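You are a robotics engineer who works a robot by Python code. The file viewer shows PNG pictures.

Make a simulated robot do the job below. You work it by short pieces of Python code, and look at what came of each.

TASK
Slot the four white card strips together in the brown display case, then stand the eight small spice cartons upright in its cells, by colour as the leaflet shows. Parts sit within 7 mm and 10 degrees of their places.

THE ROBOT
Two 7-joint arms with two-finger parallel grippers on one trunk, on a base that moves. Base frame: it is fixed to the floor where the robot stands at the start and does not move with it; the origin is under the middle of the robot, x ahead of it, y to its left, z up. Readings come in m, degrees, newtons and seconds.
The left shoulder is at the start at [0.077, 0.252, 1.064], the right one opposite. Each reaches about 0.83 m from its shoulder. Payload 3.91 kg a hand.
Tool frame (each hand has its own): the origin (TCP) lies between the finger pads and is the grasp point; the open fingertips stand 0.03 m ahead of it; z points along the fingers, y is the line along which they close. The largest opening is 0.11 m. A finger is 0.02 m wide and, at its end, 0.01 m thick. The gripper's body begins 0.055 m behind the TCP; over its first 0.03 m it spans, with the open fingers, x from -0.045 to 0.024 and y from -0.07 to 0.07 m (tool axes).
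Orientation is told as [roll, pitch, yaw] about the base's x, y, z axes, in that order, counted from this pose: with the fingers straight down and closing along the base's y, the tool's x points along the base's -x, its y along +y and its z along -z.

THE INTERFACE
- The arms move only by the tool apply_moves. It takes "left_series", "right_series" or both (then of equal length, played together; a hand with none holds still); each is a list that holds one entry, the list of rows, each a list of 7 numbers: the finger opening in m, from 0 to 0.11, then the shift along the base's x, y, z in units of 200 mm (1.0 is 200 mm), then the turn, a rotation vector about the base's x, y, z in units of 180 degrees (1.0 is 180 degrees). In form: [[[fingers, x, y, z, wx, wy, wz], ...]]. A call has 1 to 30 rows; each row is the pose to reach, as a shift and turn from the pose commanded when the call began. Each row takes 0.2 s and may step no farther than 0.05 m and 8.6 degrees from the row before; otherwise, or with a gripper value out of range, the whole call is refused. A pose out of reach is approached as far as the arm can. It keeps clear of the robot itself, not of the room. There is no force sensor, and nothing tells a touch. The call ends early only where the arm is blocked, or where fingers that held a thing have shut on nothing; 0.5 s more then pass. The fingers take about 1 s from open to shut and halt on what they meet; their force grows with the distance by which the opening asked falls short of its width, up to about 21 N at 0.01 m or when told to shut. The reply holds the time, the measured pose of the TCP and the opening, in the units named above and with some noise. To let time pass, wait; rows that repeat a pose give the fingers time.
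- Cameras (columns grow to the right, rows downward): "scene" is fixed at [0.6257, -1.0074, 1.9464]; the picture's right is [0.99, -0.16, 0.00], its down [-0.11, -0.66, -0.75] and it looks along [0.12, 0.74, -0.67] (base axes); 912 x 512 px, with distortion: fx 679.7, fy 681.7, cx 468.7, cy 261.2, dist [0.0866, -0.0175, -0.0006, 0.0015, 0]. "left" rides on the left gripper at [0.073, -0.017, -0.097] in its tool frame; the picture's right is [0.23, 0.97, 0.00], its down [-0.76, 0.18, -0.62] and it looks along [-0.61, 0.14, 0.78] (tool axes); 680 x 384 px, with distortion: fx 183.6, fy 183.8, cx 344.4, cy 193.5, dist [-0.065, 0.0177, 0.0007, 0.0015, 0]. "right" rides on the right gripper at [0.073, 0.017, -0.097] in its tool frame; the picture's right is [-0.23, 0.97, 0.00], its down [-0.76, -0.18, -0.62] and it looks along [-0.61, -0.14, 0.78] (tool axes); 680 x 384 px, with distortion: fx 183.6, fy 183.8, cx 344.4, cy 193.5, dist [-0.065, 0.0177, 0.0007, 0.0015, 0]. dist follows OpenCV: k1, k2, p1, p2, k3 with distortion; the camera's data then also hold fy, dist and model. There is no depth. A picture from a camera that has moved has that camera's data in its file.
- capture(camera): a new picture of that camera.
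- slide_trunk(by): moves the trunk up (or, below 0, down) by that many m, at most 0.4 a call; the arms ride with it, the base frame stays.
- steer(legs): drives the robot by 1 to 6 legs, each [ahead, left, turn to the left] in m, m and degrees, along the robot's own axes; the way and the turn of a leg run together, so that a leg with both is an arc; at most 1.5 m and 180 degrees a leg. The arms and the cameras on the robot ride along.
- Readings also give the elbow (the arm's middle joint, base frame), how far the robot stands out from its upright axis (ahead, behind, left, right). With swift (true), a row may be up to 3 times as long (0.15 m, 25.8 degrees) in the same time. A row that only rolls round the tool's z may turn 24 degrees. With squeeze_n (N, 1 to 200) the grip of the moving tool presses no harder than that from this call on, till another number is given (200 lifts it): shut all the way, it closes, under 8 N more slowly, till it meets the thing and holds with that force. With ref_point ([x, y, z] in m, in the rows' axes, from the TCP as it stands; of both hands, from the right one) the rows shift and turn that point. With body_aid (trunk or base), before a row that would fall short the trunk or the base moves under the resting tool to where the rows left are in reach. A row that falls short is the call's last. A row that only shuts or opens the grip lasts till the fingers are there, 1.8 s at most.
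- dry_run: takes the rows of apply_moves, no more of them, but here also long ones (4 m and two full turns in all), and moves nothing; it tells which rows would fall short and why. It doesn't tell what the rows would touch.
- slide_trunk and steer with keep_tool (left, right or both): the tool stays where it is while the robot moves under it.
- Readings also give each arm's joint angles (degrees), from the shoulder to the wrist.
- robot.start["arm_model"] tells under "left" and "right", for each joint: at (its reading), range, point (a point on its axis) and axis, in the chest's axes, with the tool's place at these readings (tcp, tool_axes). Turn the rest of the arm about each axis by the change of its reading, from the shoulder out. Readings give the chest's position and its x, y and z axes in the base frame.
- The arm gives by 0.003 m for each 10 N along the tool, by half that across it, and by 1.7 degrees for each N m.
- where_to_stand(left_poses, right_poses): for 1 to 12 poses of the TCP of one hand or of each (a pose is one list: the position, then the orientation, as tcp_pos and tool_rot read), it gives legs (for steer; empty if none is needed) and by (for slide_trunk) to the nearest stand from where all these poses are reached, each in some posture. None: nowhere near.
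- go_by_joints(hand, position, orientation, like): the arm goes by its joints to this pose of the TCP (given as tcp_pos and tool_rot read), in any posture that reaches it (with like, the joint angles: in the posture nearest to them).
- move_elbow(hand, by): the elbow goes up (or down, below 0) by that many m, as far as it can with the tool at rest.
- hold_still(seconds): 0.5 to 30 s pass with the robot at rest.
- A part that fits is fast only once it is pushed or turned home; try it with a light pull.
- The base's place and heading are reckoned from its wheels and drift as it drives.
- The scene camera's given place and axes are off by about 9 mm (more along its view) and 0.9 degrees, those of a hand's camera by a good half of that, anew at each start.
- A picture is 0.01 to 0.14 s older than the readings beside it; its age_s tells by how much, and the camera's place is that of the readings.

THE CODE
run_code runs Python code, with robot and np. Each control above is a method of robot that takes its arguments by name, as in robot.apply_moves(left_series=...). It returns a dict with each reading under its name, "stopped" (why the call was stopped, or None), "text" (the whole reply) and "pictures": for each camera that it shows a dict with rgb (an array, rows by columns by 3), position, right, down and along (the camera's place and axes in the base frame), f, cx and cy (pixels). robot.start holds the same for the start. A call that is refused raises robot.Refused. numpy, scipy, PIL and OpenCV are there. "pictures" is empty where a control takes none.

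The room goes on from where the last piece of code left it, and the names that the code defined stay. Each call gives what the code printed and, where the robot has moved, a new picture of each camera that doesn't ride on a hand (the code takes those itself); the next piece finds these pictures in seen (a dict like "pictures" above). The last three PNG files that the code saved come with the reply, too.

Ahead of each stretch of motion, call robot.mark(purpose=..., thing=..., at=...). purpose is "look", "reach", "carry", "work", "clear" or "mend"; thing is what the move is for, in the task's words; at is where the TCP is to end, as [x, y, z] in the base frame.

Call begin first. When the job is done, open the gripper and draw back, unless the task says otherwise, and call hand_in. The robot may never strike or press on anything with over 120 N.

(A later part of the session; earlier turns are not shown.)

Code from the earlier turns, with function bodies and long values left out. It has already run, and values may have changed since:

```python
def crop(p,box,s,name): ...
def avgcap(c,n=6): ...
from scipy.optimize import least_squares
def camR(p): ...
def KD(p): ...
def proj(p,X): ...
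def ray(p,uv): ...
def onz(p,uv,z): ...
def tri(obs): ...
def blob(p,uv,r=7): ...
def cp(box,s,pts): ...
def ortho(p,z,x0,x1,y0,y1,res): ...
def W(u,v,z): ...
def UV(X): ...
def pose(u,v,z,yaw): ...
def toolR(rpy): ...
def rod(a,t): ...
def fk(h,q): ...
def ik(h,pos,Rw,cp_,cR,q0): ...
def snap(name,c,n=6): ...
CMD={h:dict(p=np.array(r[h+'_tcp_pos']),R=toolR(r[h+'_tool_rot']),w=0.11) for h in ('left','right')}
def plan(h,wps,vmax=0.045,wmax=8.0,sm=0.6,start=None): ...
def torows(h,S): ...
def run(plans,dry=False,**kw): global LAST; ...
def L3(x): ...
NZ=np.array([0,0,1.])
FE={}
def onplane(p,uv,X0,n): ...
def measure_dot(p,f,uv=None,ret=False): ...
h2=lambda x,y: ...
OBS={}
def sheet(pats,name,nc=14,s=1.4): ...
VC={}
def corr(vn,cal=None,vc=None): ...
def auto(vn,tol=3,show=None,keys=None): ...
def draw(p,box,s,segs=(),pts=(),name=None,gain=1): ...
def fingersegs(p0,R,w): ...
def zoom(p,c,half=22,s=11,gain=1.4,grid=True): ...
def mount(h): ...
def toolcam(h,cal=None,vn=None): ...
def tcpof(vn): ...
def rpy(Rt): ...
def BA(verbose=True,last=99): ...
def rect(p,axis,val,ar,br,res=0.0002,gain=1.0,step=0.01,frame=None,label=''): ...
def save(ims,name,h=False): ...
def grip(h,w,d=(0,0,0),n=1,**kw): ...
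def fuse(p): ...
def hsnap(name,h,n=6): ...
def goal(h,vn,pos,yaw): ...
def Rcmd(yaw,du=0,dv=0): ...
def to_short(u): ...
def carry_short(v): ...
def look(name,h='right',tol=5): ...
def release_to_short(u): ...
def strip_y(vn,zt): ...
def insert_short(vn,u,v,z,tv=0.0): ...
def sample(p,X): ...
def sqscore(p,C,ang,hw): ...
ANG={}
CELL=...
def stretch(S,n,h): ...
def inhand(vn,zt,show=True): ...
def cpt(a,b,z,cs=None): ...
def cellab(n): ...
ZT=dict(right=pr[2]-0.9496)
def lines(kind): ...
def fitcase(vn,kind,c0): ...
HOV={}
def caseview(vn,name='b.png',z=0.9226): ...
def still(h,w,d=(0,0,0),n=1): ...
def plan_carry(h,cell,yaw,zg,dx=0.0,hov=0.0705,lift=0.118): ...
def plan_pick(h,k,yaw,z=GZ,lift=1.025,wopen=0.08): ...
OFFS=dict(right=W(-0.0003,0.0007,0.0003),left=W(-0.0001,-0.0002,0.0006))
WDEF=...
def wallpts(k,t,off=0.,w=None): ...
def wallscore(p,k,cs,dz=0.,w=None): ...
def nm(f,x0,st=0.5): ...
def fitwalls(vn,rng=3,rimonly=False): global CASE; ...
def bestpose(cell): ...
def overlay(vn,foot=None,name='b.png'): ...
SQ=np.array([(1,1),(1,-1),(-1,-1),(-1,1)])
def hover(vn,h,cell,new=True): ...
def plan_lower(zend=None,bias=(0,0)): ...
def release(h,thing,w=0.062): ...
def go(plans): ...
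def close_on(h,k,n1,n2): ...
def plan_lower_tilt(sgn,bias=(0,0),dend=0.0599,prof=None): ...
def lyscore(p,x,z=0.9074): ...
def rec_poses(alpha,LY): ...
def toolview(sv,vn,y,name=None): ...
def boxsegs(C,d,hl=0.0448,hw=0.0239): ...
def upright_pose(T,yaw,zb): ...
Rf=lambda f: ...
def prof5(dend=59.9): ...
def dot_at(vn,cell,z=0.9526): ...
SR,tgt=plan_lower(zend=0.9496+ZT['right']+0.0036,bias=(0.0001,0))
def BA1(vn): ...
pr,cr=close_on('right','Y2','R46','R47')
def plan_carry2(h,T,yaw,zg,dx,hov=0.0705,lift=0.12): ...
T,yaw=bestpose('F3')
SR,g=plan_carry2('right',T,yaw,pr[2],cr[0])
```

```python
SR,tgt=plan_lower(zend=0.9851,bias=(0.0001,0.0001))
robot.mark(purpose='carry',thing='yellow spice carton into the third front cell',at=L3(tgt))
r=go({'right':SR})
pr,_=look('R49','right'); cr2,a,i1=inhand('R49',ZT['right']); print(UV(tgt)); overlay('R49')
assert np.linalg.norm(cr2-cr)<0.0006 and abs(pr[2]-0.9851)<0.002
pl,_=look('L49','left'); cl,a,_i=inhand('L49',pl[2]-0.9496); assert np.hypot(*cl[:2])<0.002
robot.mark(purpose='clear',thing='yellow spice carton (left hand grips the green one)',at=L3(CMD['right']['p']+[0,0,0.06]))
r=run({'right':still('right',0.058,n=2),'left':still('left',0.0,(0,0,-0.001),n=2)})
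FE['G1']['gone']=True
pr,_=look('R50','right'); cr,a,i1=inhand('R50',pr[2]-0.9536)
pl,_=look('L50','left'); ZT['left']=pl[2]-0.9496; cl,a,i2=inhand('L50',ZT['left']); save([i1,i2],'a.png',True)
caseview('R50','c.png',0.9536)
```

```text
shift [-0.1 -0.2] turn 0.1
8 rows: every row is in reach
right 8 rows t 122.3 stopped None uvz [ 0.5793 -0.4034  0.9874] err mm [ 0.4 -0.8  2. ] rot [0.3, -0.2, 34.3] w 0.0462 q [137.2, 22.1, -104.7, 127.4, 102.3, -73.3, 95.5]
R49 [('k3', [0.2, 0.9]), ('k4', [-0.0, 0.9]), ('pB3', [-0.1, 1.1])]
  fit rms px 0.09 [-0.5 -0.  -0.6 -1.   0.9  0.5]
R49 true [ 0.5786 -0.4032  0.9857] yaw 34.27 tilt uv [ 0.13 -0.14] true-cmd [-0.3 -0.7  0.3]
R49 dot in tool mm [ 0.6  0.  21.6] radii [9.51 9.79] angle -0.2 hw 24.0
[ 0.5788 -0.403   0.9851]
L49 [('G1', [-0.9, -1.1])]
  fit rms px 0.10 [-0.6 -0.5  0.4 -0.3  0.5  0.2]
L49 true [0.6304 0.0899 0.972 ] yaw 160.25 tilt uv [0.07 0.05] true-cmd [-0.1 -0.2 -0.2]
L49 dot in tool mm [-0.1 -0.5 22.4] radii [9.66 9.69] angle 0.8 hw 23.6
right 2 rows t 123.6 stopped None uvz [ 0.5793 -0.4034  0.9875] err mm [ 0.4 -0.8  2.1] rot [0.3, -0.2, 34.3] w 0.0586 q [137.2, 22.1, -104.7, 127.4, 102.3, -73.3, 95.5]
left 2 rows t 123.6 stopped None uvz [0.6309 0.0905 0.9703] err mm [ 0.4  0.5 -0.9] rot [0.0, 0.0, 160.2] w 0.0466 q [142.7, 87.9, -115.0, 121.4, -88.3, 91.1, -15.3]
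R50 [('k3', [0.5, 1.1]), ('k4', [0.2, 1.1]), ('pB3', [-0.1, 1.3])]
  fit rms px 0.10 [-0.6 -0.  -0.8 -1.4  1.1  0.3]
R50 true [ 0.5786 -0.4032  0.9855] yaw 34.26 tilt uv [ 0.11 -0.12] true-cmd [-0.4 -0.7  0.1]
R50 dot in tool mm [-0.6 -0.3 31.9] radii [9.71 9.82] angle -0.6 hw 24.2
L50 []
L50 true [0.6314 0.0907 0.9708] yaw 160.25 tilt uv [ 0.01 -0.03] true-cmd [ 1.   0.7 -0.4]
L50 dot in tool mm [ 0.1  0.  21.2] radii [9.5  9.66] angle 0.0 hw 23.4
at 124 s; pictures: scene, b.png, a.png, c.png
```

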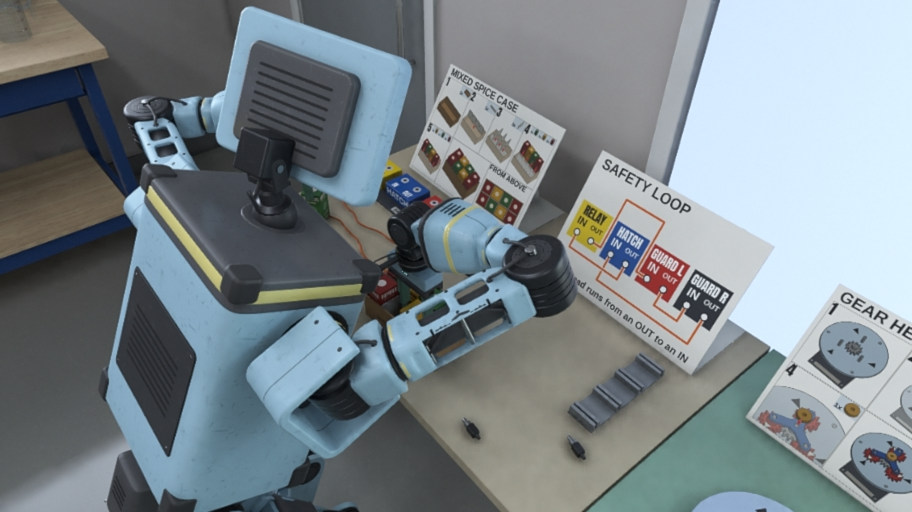

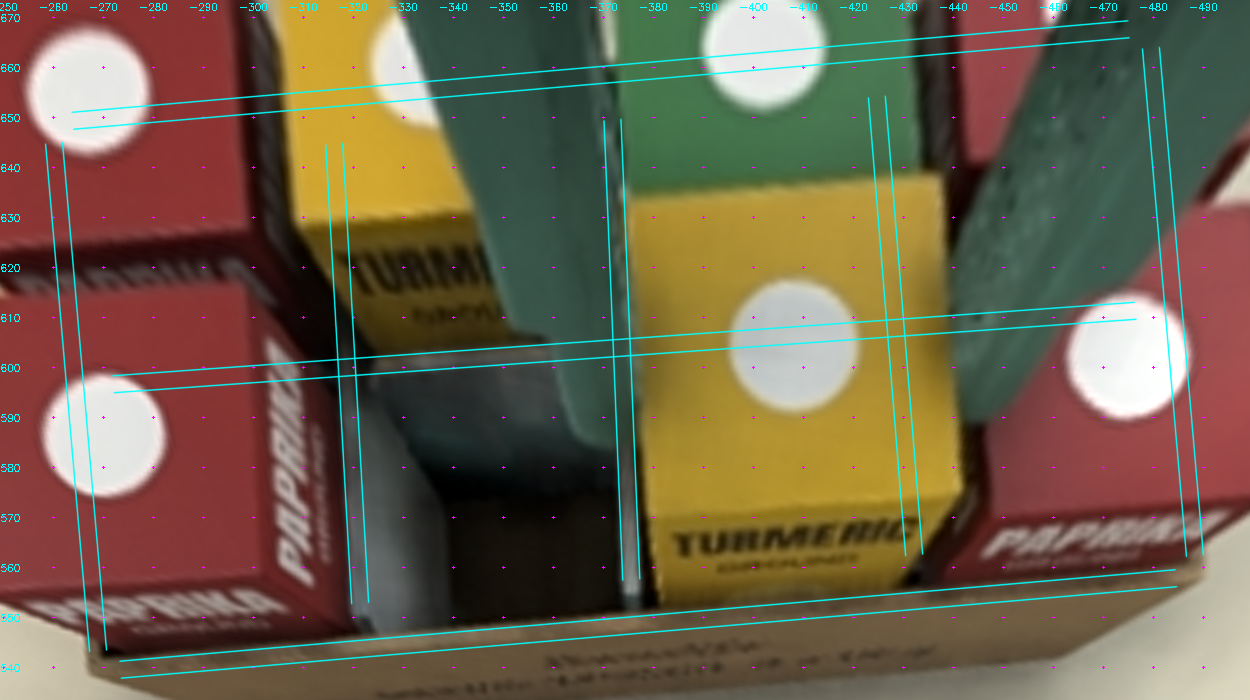

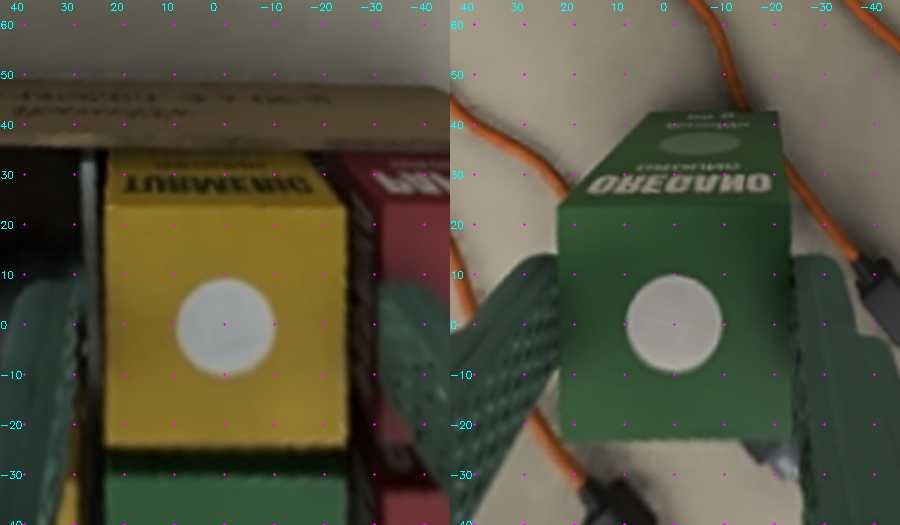

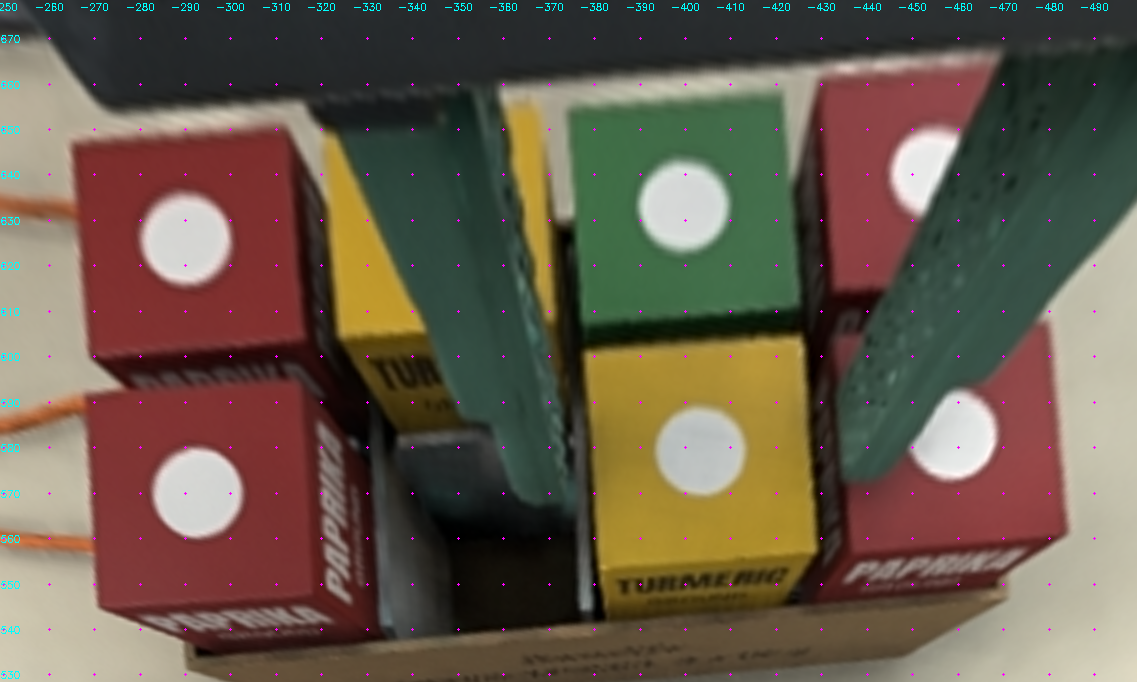

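```python
for cell,vs in dict(B1=['R50','R49','R48'],F1=['R50','R49','R48'],F3=['R50'],F4=['R49','R48']).items():
    Xs=[dot_at(v,cell,0.9536)[0] for v in vs]; Xs=np.array([x for x in Xs if x is not None]); print(cell,UV(Xs)[:,:2].ravel()); FE['p'+cell]=dict(X=Xs.mean(0),n=NZ,r=0.009)
T,yaw=bestpose('F2'); print(UV(T))
SL,g=plan_carry2('left',T,yaw+90,pl[2],cl[0])
c=CMD['right']['p'].copy()
SR=plan('right',[dict(p=c+[0,0,0.04],v=0.025),dict(p=W(0.62,-0.64,1.11),w=0.11,v=0.04)])
robot.mark(purpose='carry',thing='green spice carton (right hand draws back)',at=L3(np.r_[g[:2],0.985]))
go({'right':SR,'left':SL})
hover('L51','left','F2')
save([inhand(v,ZT['left'])[2] for v in ('L50','L51')],'a.png',True)
```

```text
B1 [ 0.6258 -0.2901  0.6258 -0.2902  0.6252 -0.2908]
F1 [ 0.57   -0.2927  0.5701 -0.2928  0.5696 -0.2933]
F3 [ 0.5792 -0.4034]
F4 [ 0.5828 -0.4587  0.5825 -0.4588]
  best offset [ 0.56  1.7  -1.63] min clearance 1.5
[ 0.5741 -0.3475  0.923 ]
22 rows: every row is in reach
right 22 rows t 128.5 stopped None uvz [ 0.6202 -0.6395  1.1092] err mm [ 0.2  0.5 -0.8] rot [-0.1, 0.0, 34.3] w 0.1082 q [148.4, 63.6, -98.5, 123.3, 113.5, -99.5, 55.1]
left 22 rows t 128.5 stopped None uvz [ 0.5745 -0.3482  1.0421] err mm [ 0.6 -0.6  0.2] rot [0.1, 0.2, 123.5] w 0.0466 q [141.8, 13.9, -97.6, 119.0, -68.0, 77.2, 15.5]
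L51 [('k4', [-0.4, 0.1]), ('k5', [-0.3, 0.2]), ('k6', [-0.3, 0.2]), ('k7', [-0.1, 0.2]), ('l4', [-0.3, 0.2]), ('l5', [-0.1, 0.3]), ('l6', [-0.0, 0.4]), ('pB2', [-0.3, 0.4]), ('pB3', [-0.1, 0.6]), ('pF3', [-0.2, 0.4])]
  fit rms px 0.13 [-0.  -0.3 -0.1 -0.7 -0.7  0.3]
L51 true [ 0.5753 -0.3483  1.0416] yaw 123.60 tilt uv [-0.23  0.02] true-cmd [ 1.3 -0.7 -0.3]
L51 dot in tool mm [ 0.1  0.  21.2] radii [9.51 9.64] angle 1.6 hw 23.2
  case [ 0.6002 -0.3743  5.1265] dz 0.2 long [0.4 0.8](2) w1 [ 0.7 -1.7](0) w2 [ 0.5 -2.6](5) w3 [ 0.6 -0.3](3)
  best offset [ 0.56  1.7  -1.63] min clearance 1.5
  cell [ 0.5706 -0.3476  0.923 ] yaw 33.7 carton bottom [ 0.5753 -0.3489  0.9308] diff mm [-4.7  1.3 -7.8]
L50 dot in tool mm [ 0.1  0.  21.2] radii [9.5  9.66] angle 0.0 hw 23.4
L51 dot in tool mm [ 0.1  0.  21.2] radii [9.51 9.64] angle 1.6 hw 23.2
at 128 s; pictures: scene, b.png, a.png
```

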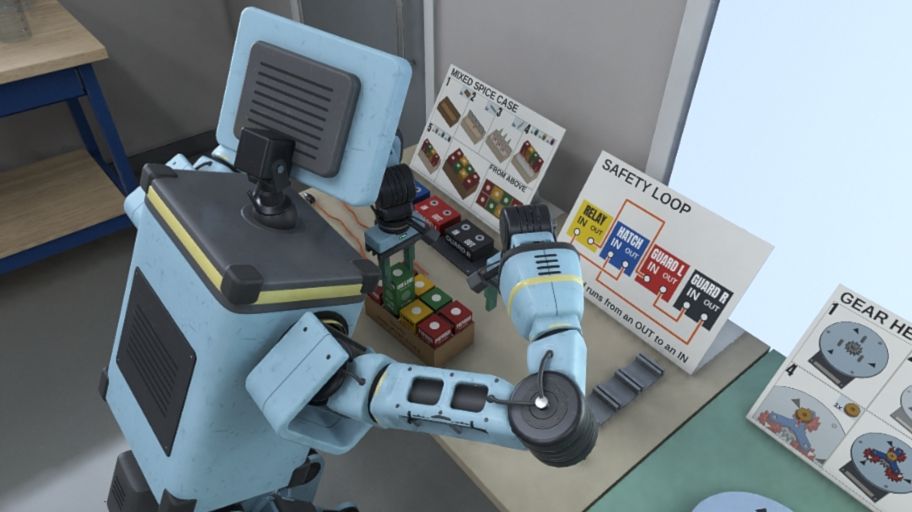

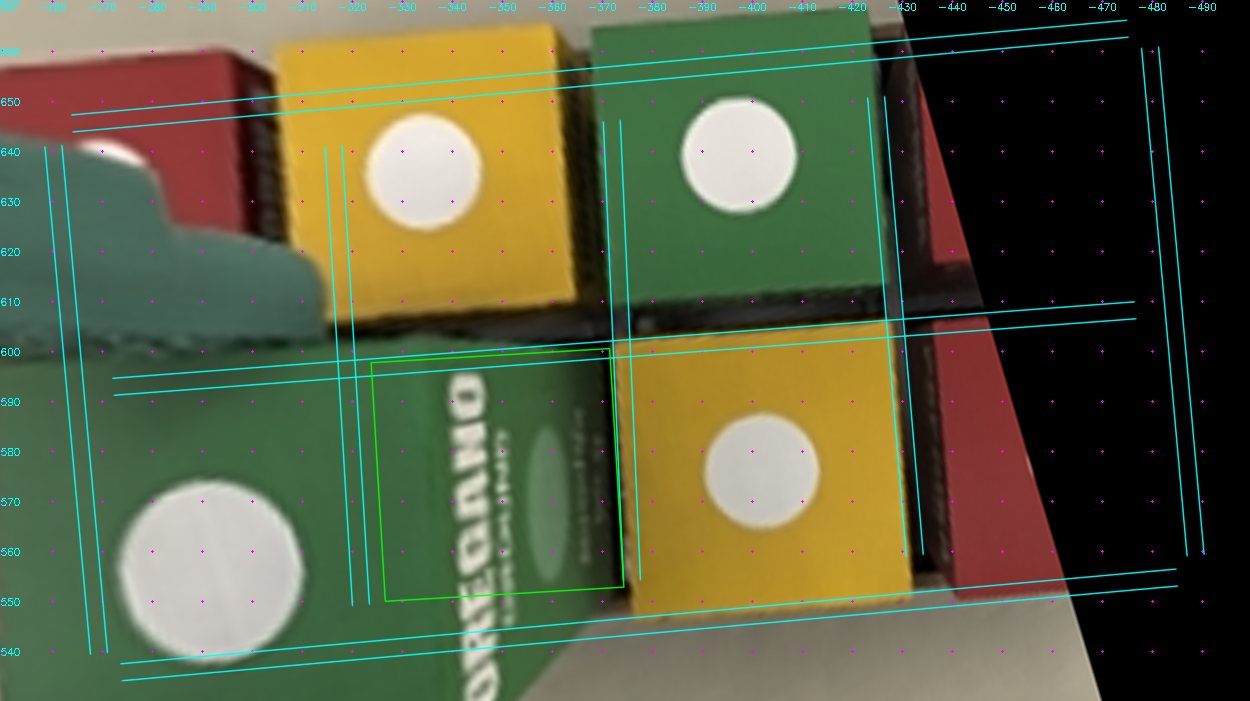

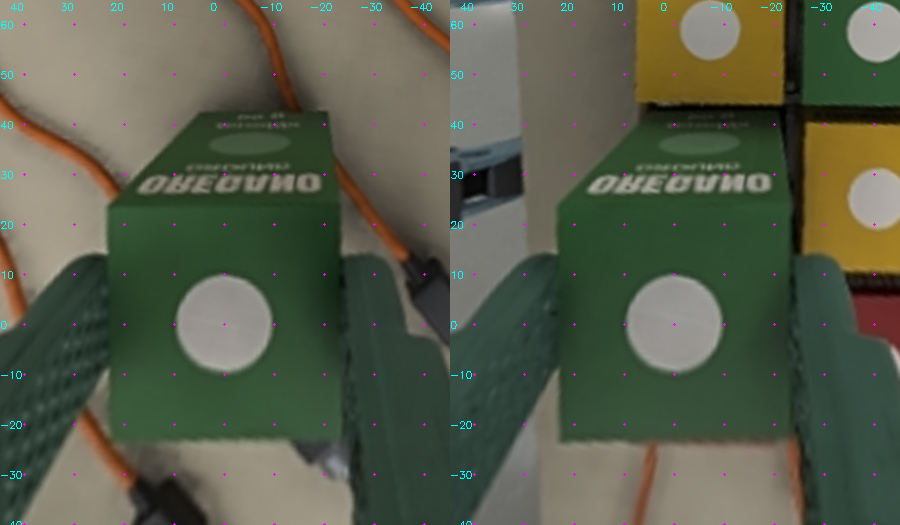

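```python
CASE=np.array([0.6036,-0.3742,4.955]); T,yaw=bestpose('F2'); HOV.update(T=T,yaw=yaw)
look('R51','right'); p,R=tcpof('L51')
overlay('L51',HOV['bot']+SQ@R[:,:2].T*0.0239)
segs=[(p+R@a,p+R@b) for a,b in boxsegs(HOV['c']+[0,0,0.0448],np.array([0,0,-1.]))]
for k in ['w1','front','w2']:
    t=np.array([WDEF[k][2][0][0],WDEF[k][2][-1][1]]); X=cpt(*wallpts(k,t),WDEF[k][3]); segs.append((X[0],X[1]))
q=proj(corr('R51'),HOV['bot'])[0].astype(int); print(q)
save([draw(corr('R51'),(q[0]-60,max(0,q[1]-65),min(680,q[0]+90),q[1]+70),5,s_,gain=1.4) for s_ in ([],segs)],'a.png',True)
S51=snap('S51','scene',10); save([draw(corr('S51'),(365,255,435,335),10,s_,gain=1.5) for s_ in ([],segs)],'c.png',True)
```

```text
best offset [ 0.56  1.7  -1.63] min clearance 1.5
R51 [('k3', [-0.1, -0.4]), ('k4', [-0.2, -0.2]), ('k5', [-0.3, -0.2]), ('k6', [-0.3, -0.2]), ('k7', [-0.3, -0.2]), ('l0', [-0.2, -0.1]), ('l1', [-0.3, -0.1]), ('l2', [-0.3, -0.1]), ('l4', [-0.3, -0.1]), ('l5', [-0.3, -0.1]), ('l6', [-0.3, -0.1]), ('pB2', [-0.2, -0.6]), ('pB3', [-0.4, -0.6]), ('pB4', [-0.5, -0.5]), ('pB1', [-0.8, -0.3]), ('pF3', [-0.4, -0.8]), ('pF4', [-0.2, -0.7])]
  fit rms px 0.18 [ 0.4  0.8  0.3 -0.2  0.1  0.4]
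R51 true [ 0.6214 -0.6392  1.1093] yaw 34.33 tilt uv [-0.07  0.07] true-cmd [ 1.4  0.8 -0.7]
[572  43]
at 128 s; pictures: b.png, a.png, c.png
```

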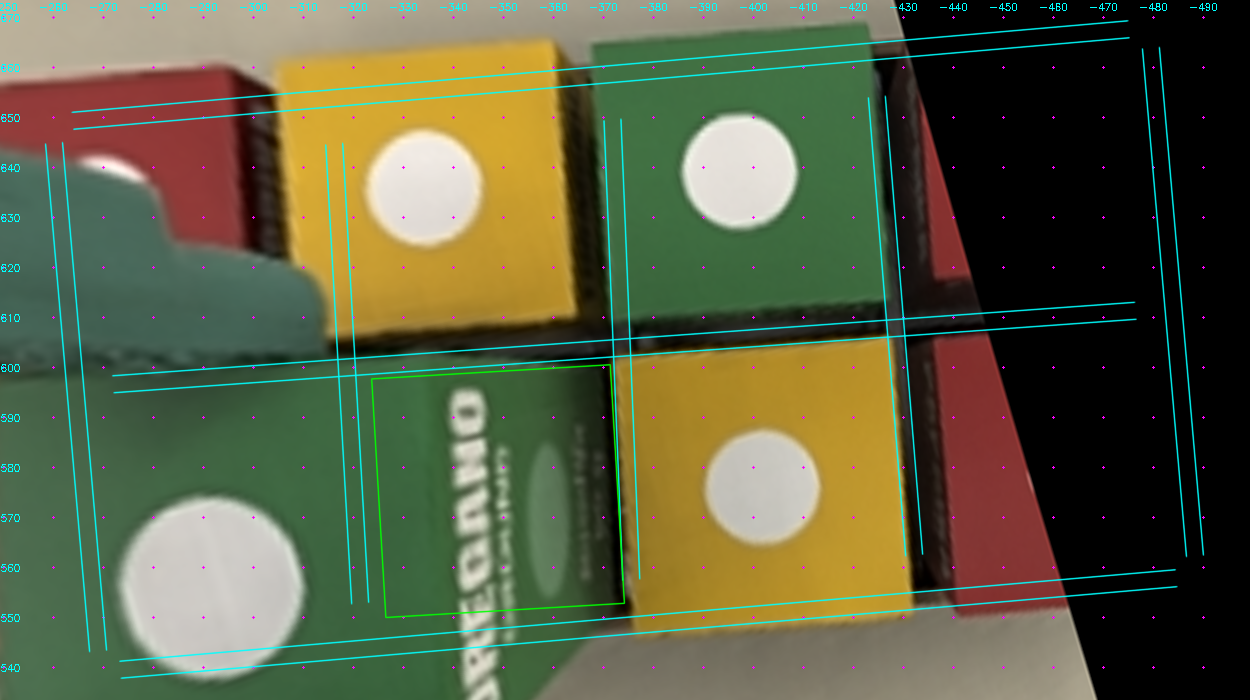

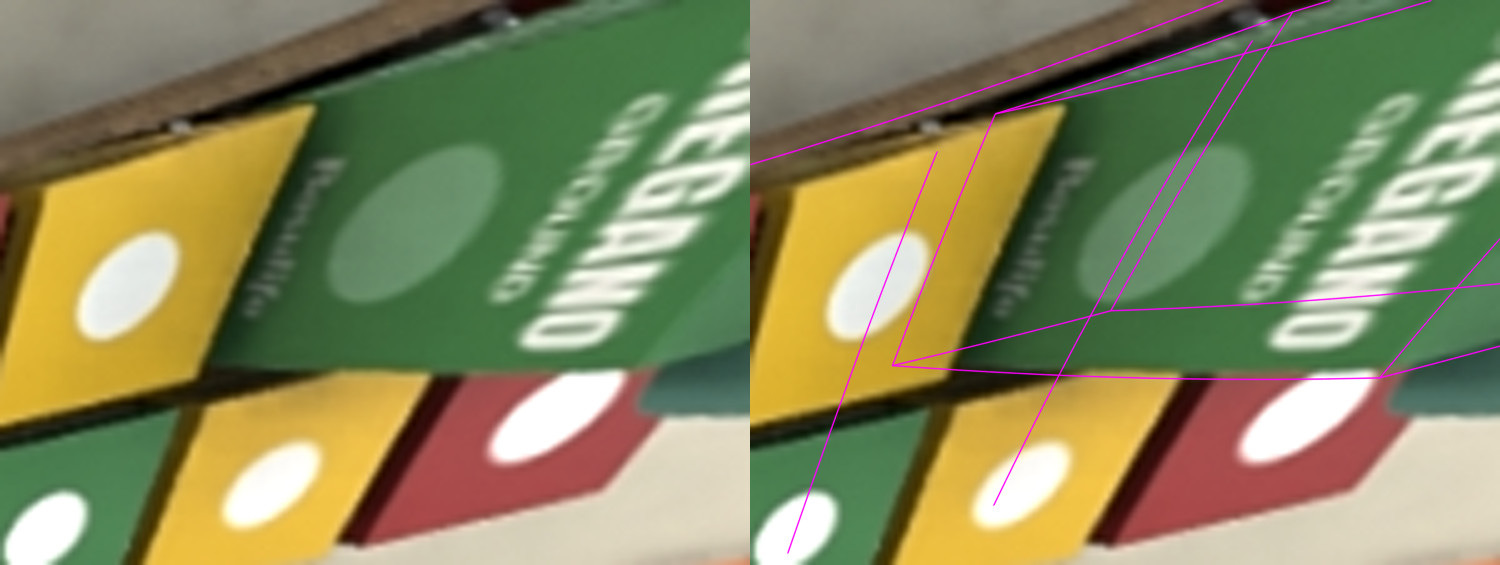

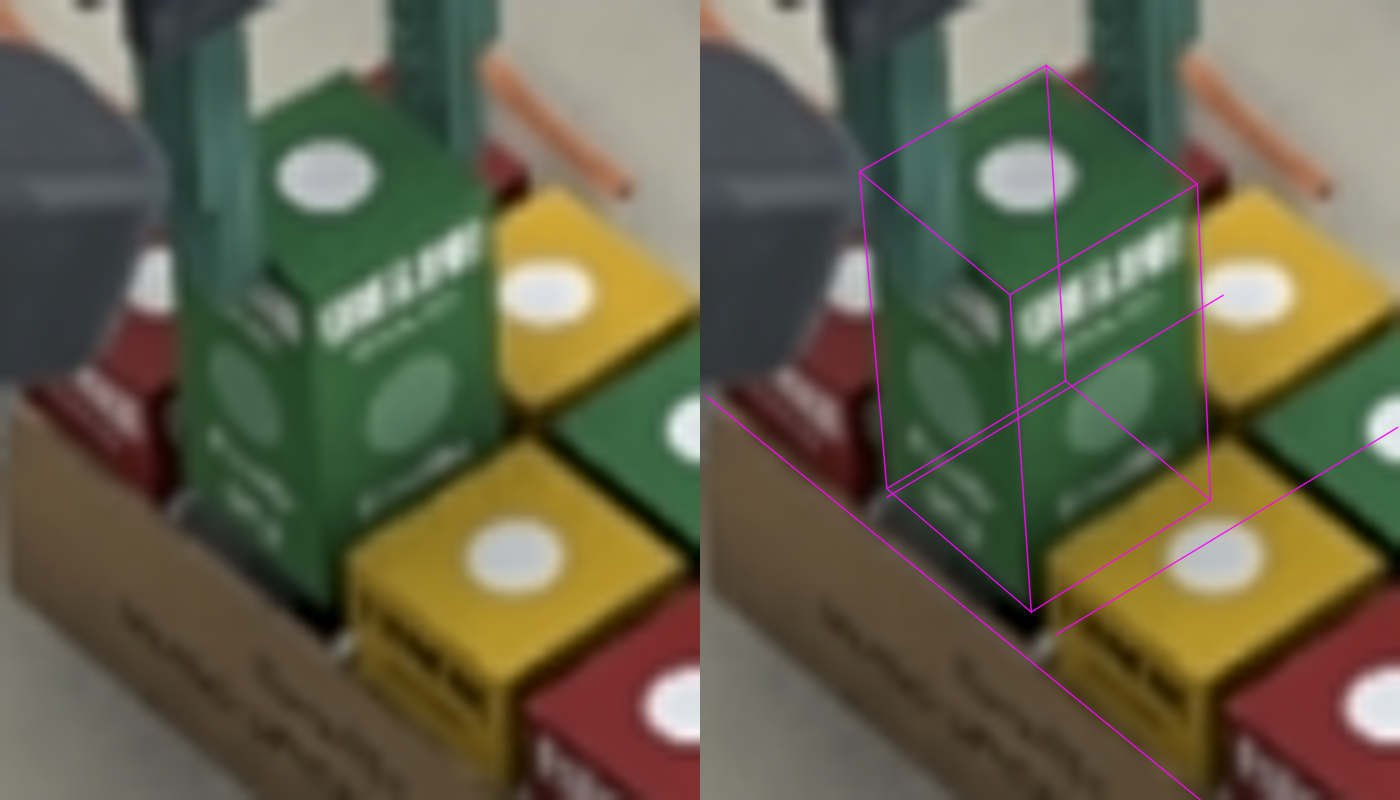

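```python
SL,tgt=plan_lower(zend=0.9850,bias=(0.0002,0.0))
robot.mark(purpose='carry',thing='green spice carton into the second front cell',at=L3(tgt))
r=go({'left':SL})
pl,_=look('L52','left'); cl2,a,i1=inhand('L52',ZT['left']); print(UV(tgt)); save([i1],'a.png')
assert np.linalg.norm(cl2-cl)<0.0006 and abs(pl[2]-0.985)<0.002
robot.mark(purpose='clear',thing='green spice carton',at=L3(W(0.62,-0.10,1.11)))
r=grip('left',0.058,n=1)
pl,_=look('L53','left'); cl,a,i2=inhand('L53',pl[2]-0.9536); save([i1,i2],'a.png',True)
caseview('L53','c.png',0.9536)
```

```text
shift [-0.6  1.2] turn -0.1
8 rows: every row is in reach
left 8 rows t 130.4 stopped None uvz [ 0.5723 -0.3455  0.9847] err mm [-1.1  0.9 -0.4] rot [0.1, 0.1, 123.6] w 0.0466 q [136.6, 12.8, -103.0, 121.4, -76.2, 72.7, 18.8]
L52 [('k4', [0.4, 0.9]), ('k5', [0.4, 0.8]), ('k6', [1.2, 1.2]), ('k7', [2.4, 1.7]), ('pB2', [1.0, 2.2]), ('pB3', [1.6, 3.6]), ('pF1', [0.4, 1.0]), ('pF3', [0.6, 3.2])]
  fit rms px 0.18 [ 1.4 -0.6  0.2 -1.8 -0.5  0.8]
L52 true [ 0.5742 -0.3464  0.9852] yaw 123.66 tilt uv [-0.22  0.08] true-cmd [0.8 0.  0.1]
L52 dot in tool mm [ 0.2  0.  21.2] radii [9.52 9.66] angle 1.0 hw 23.8
[ 0.5747 -0.3471  0.985 ]
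left 1 rows t 131.0 stopped None uvz [ 0.5721 -0.3458  0.9845] err mm [-1.3  0.6 -0.6] rot [0.1, 0.1, 123.5] w 0.0588 q [137.6, 12.6, -103.6, 121.4, -75.6, 72.0, 18.6]
L53 [('k4', [0.4, 0.9]), ('k5', [0.3, 0.8]), ('k6', [1.1, 1.2]), ('k7', [2.2, 1.6]), ('pB2', [1.0, 2.3]), ('pB3', [1.8, 3.5]), ('pF1', [0.7, 1.4]), ('pF3', [1.2, 3.2])]
  fit rms px 0.18 [ 1.5 -0.4 -0.3 -1.2 -1.   1.1]
L53 true [ 0.5743 -0.3466  0.9846] yaw 123.62 tilt uv [-0.2   0.03] true-cmd [ 0.8 -0.2 -0.5]
L53 dot in tool mm [-0.   0.4 31. ] radii [9.6  9.74] angle -0.4 hw 24.0
at 131 s; pictures: scene, a.png, c.png
```

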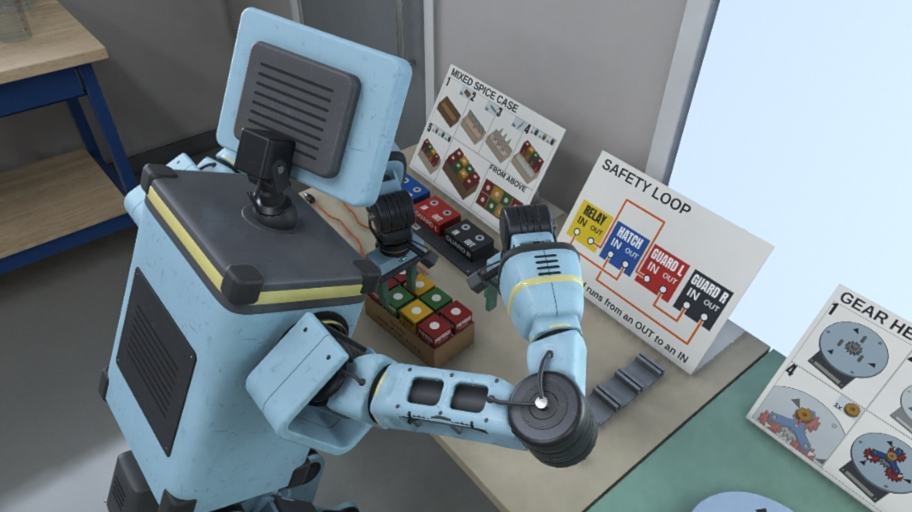

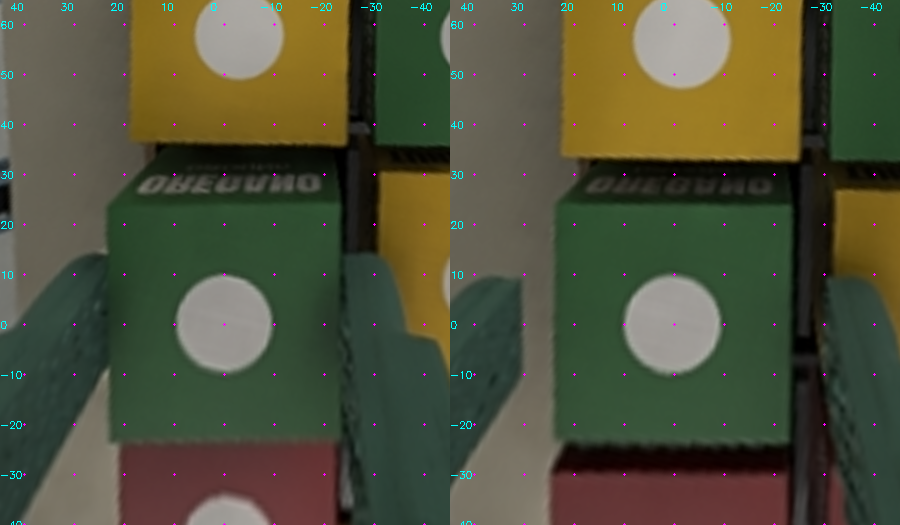

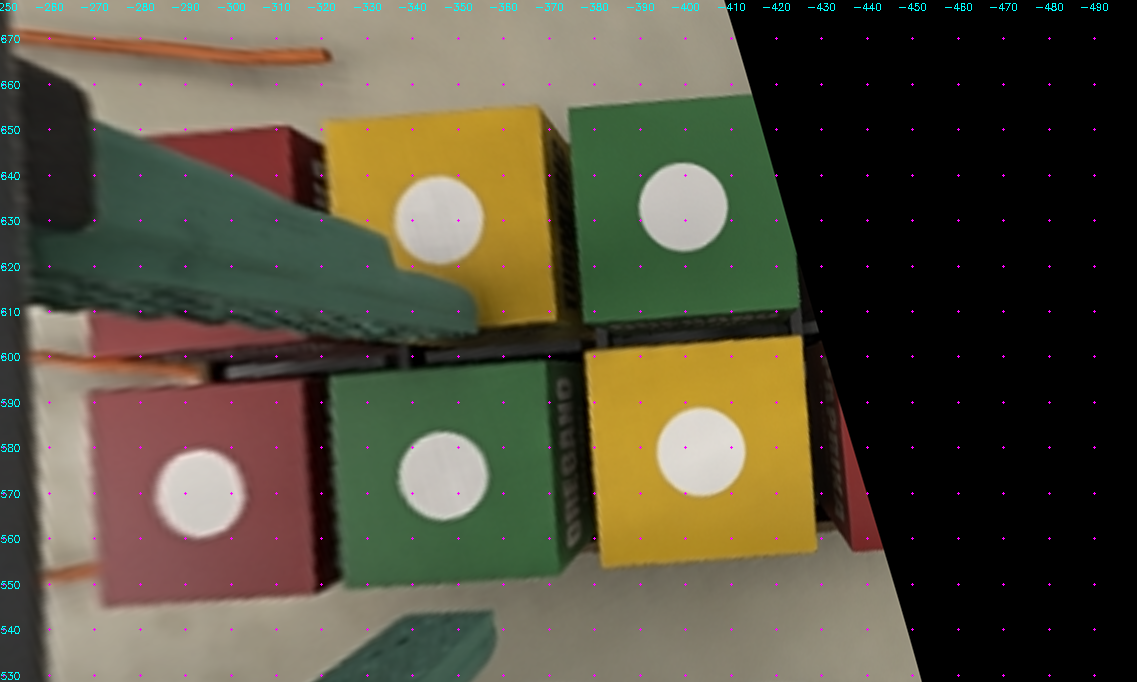

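```python
c=CMD['left']['p'].copy()
robot.mark(purpose='clear',thing='green spice carton',at=L3(W(0.63,-0.10,1.11)))
go({'left':plan('left',[dict(p=c+[0,0,0.04],v=0.025),dict(p=W(0.63,-0.10,1.11),w=0.11,v=0.04)])})
S54=snap('S54','scene',12); look('R54','right')
t=np.radians(CASE[2]); eu=W(np.cos(t),np.sin(t),0); ev=W(-np.sin(t),np.cos(t),0)
for cell in CELL:
    obs=[]
    for vn in ['S54','R54','L53']+(['R50'] if cell!='F2' else []):
        try: X,m=dot_at(vn,cell,0.9536)
        except Exception: X=None
        if X is not None and 0<m['uv'][1]<384+128: obs.append((corr(vn),m['uv']))
    X,e=tri(obs); d=X-cpt(*cellab(cell),0.9536); print(cell,len(obs),'off mm',np.round([d@eu*1000,d@ev*1000,d[2]*1000],1),'resid',np.abs(e).max())
draw(corr('S54'),(230,50,720,470),3,name='a.png')
caseview('R54','b.png',0.9536); overlay('S54',name='c.png')
```

```text
10 rows: every row is in reach
left 10 rows t 133.5 stopped None uvz [ 0.6308 -0.1009  1.1071] err mm [ 0.8 -0.9 -2.9] rot [0.1, 0.0, 123.3] w 0.1078 q [147.7, 57.9, -97.8, 124.4, -65.1, 96.5, -18.8]
R54 [('k3', [-0.7, -0.4]), ('k4', [-0.7, -0.2]), ('k5', [-0.7, -0.2]), ('k6', [-0.7, -0.2]), ('k7', [-0.6, -0.2]), ('l0', [-0.5, -0.2]), ('l1', [-0.6, -0.1]), ('l2', [-0.5, -0.1]), ('l4', [-0.6, -0.1]), ('l5', [-0.5, -0.2]), ('l6', [-0.6, -0.1]), ('pB2', [-0.7, -0.5]), ('pB3', [-0.8, -0.5]), ('pB4', [-0.9, -0.4]), ('pB1', [-1.2, -0.5]), ('pF3', [-0.9, -0.6]), ('pF4', [-0.7, -0.4])]
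  fit rms px 0.13 [0.1 1.1 0.2 0.4 0.1 0.4]
R54 true [ 0.6214 -0.6391  1.1091] yaw 34.32 tilt uv [-0.03  0.06] true-cmd [ 1.4  0.9 -0.9]
B1 3 off mm [ 1.5 -0.8  0. ] resid 0.3
B2 3 off mm [ 1.3 -1.2 -0.2] resid 0.2
B3 4 off mm [-0.7 -0.3  0.2] resid 0.2
B4 2 off mm [ 2.  -0.5 -0.4] resid 0.2
F1 3 off mm [1.2 1.1 0.2] resid 0.5
F2 3 off mm [ 0.3  2.5 -0. ] resid 0.2
F3 4 off mm [0.6 0.6 0.2] resid 0.2
F4 3 off mm [-1.2 -0.3  1. ] resid 0.6
at 133 s; pictures: scene, a.png, b.png, c.png
```

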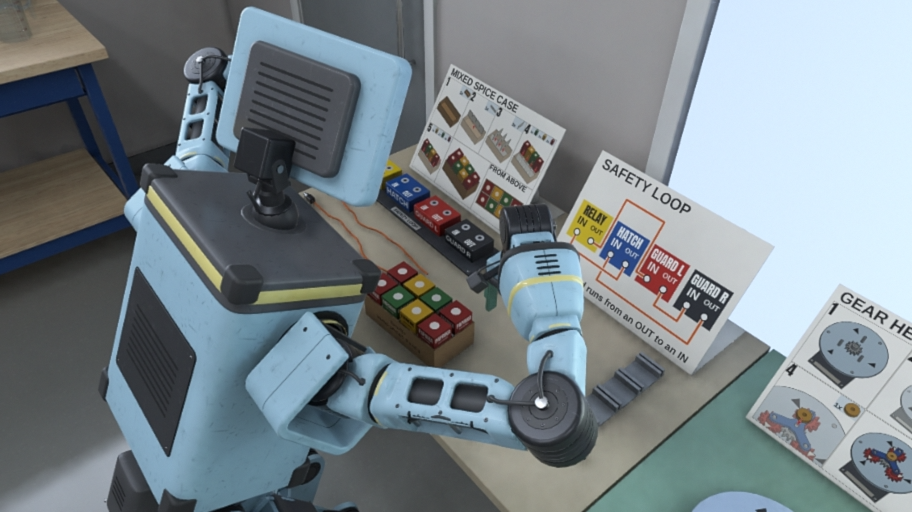

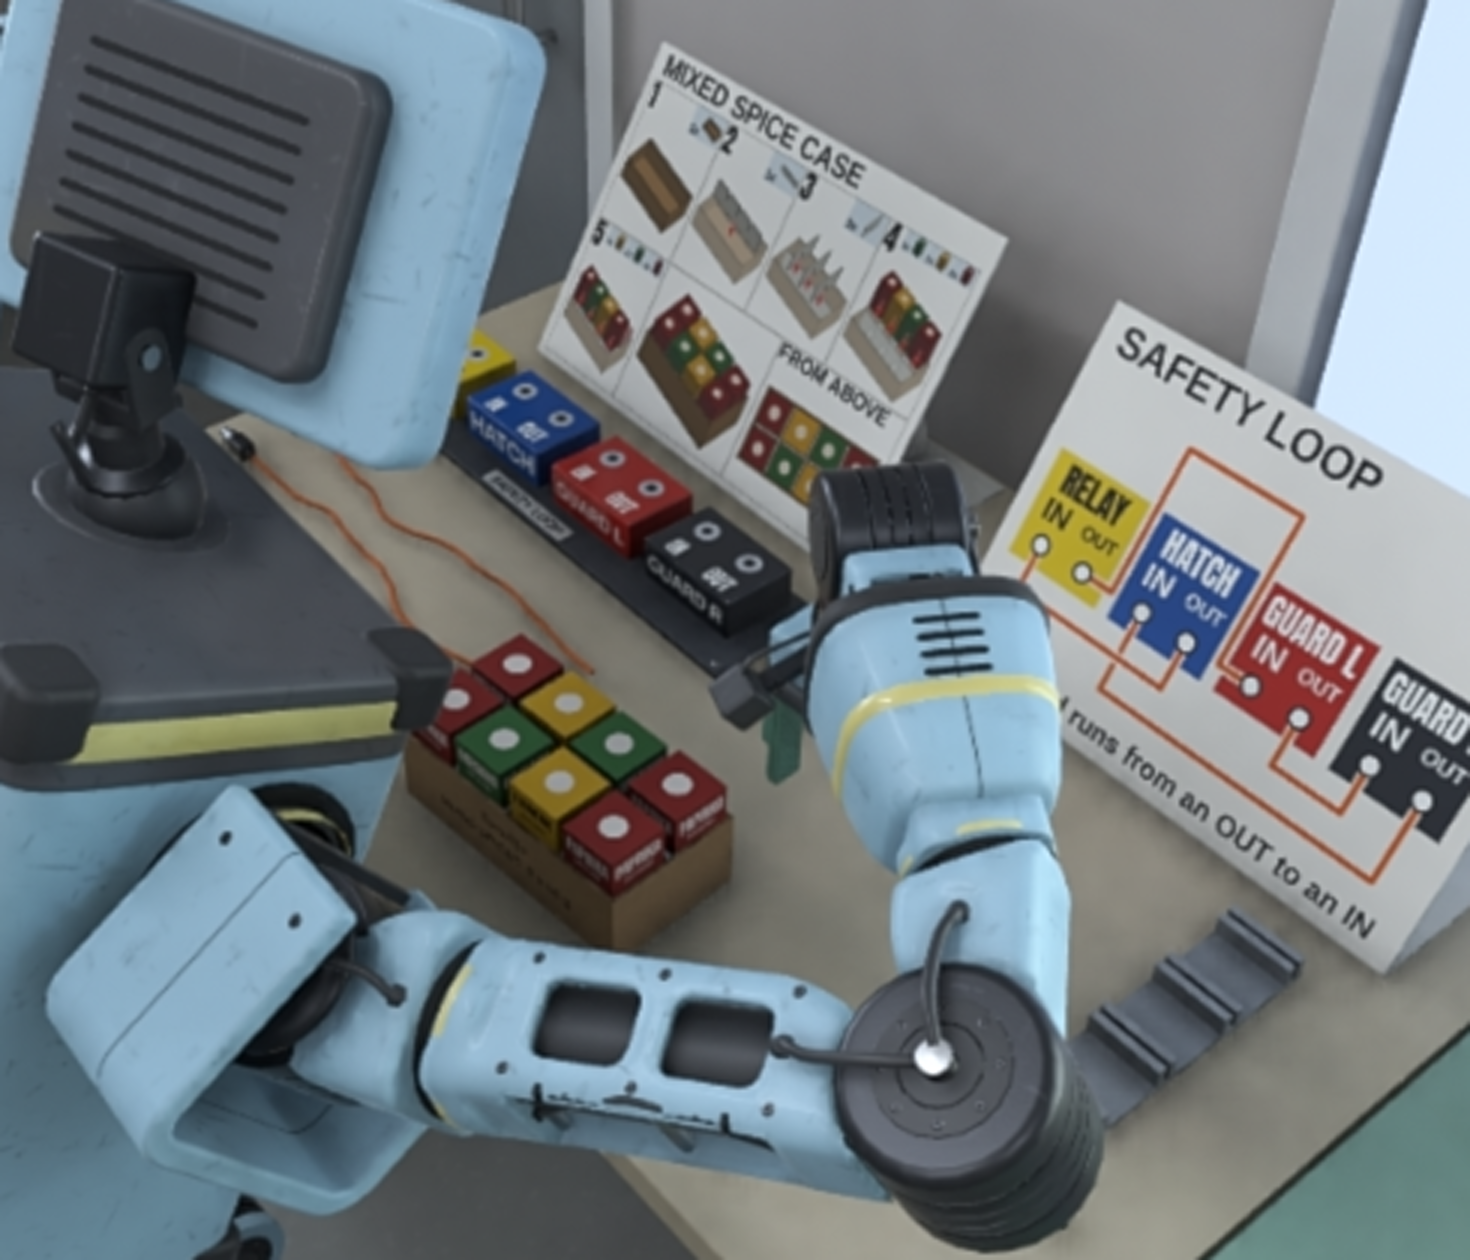

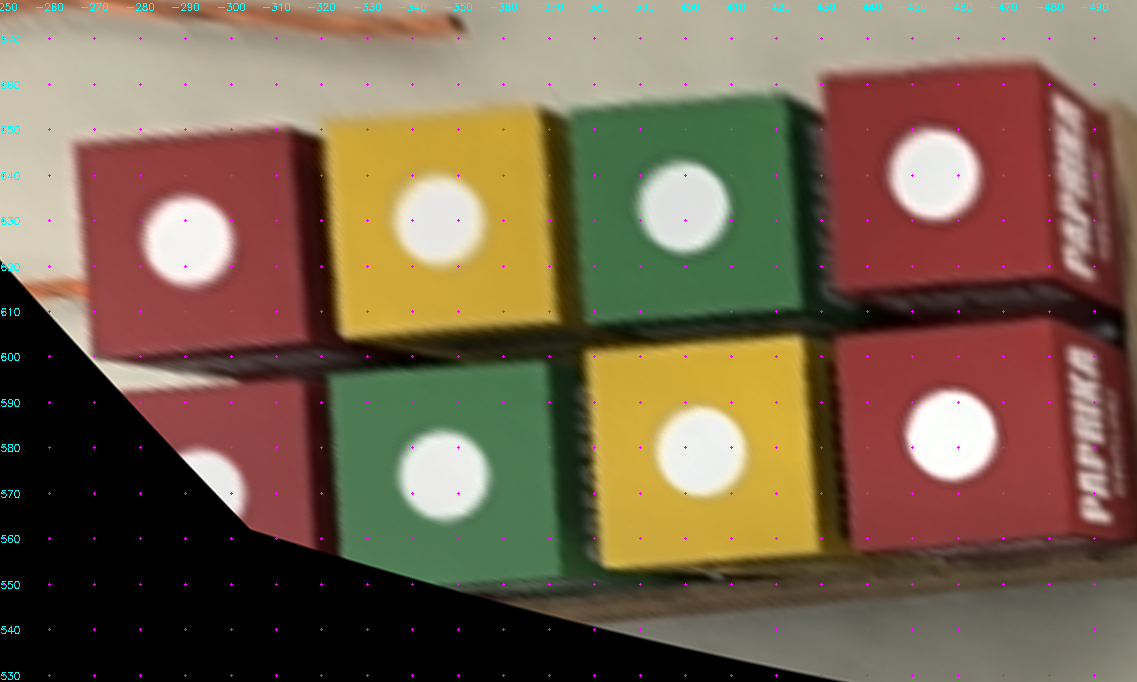

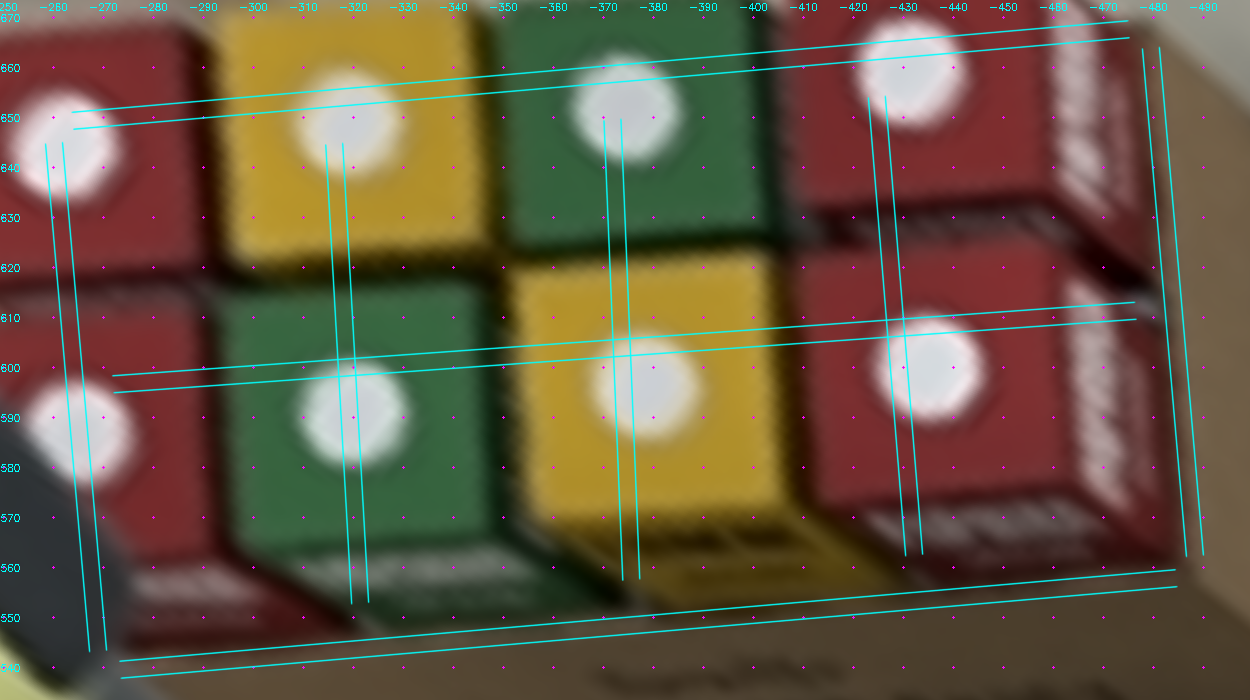

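Request:
hand_in()

```text
Handed in.
```

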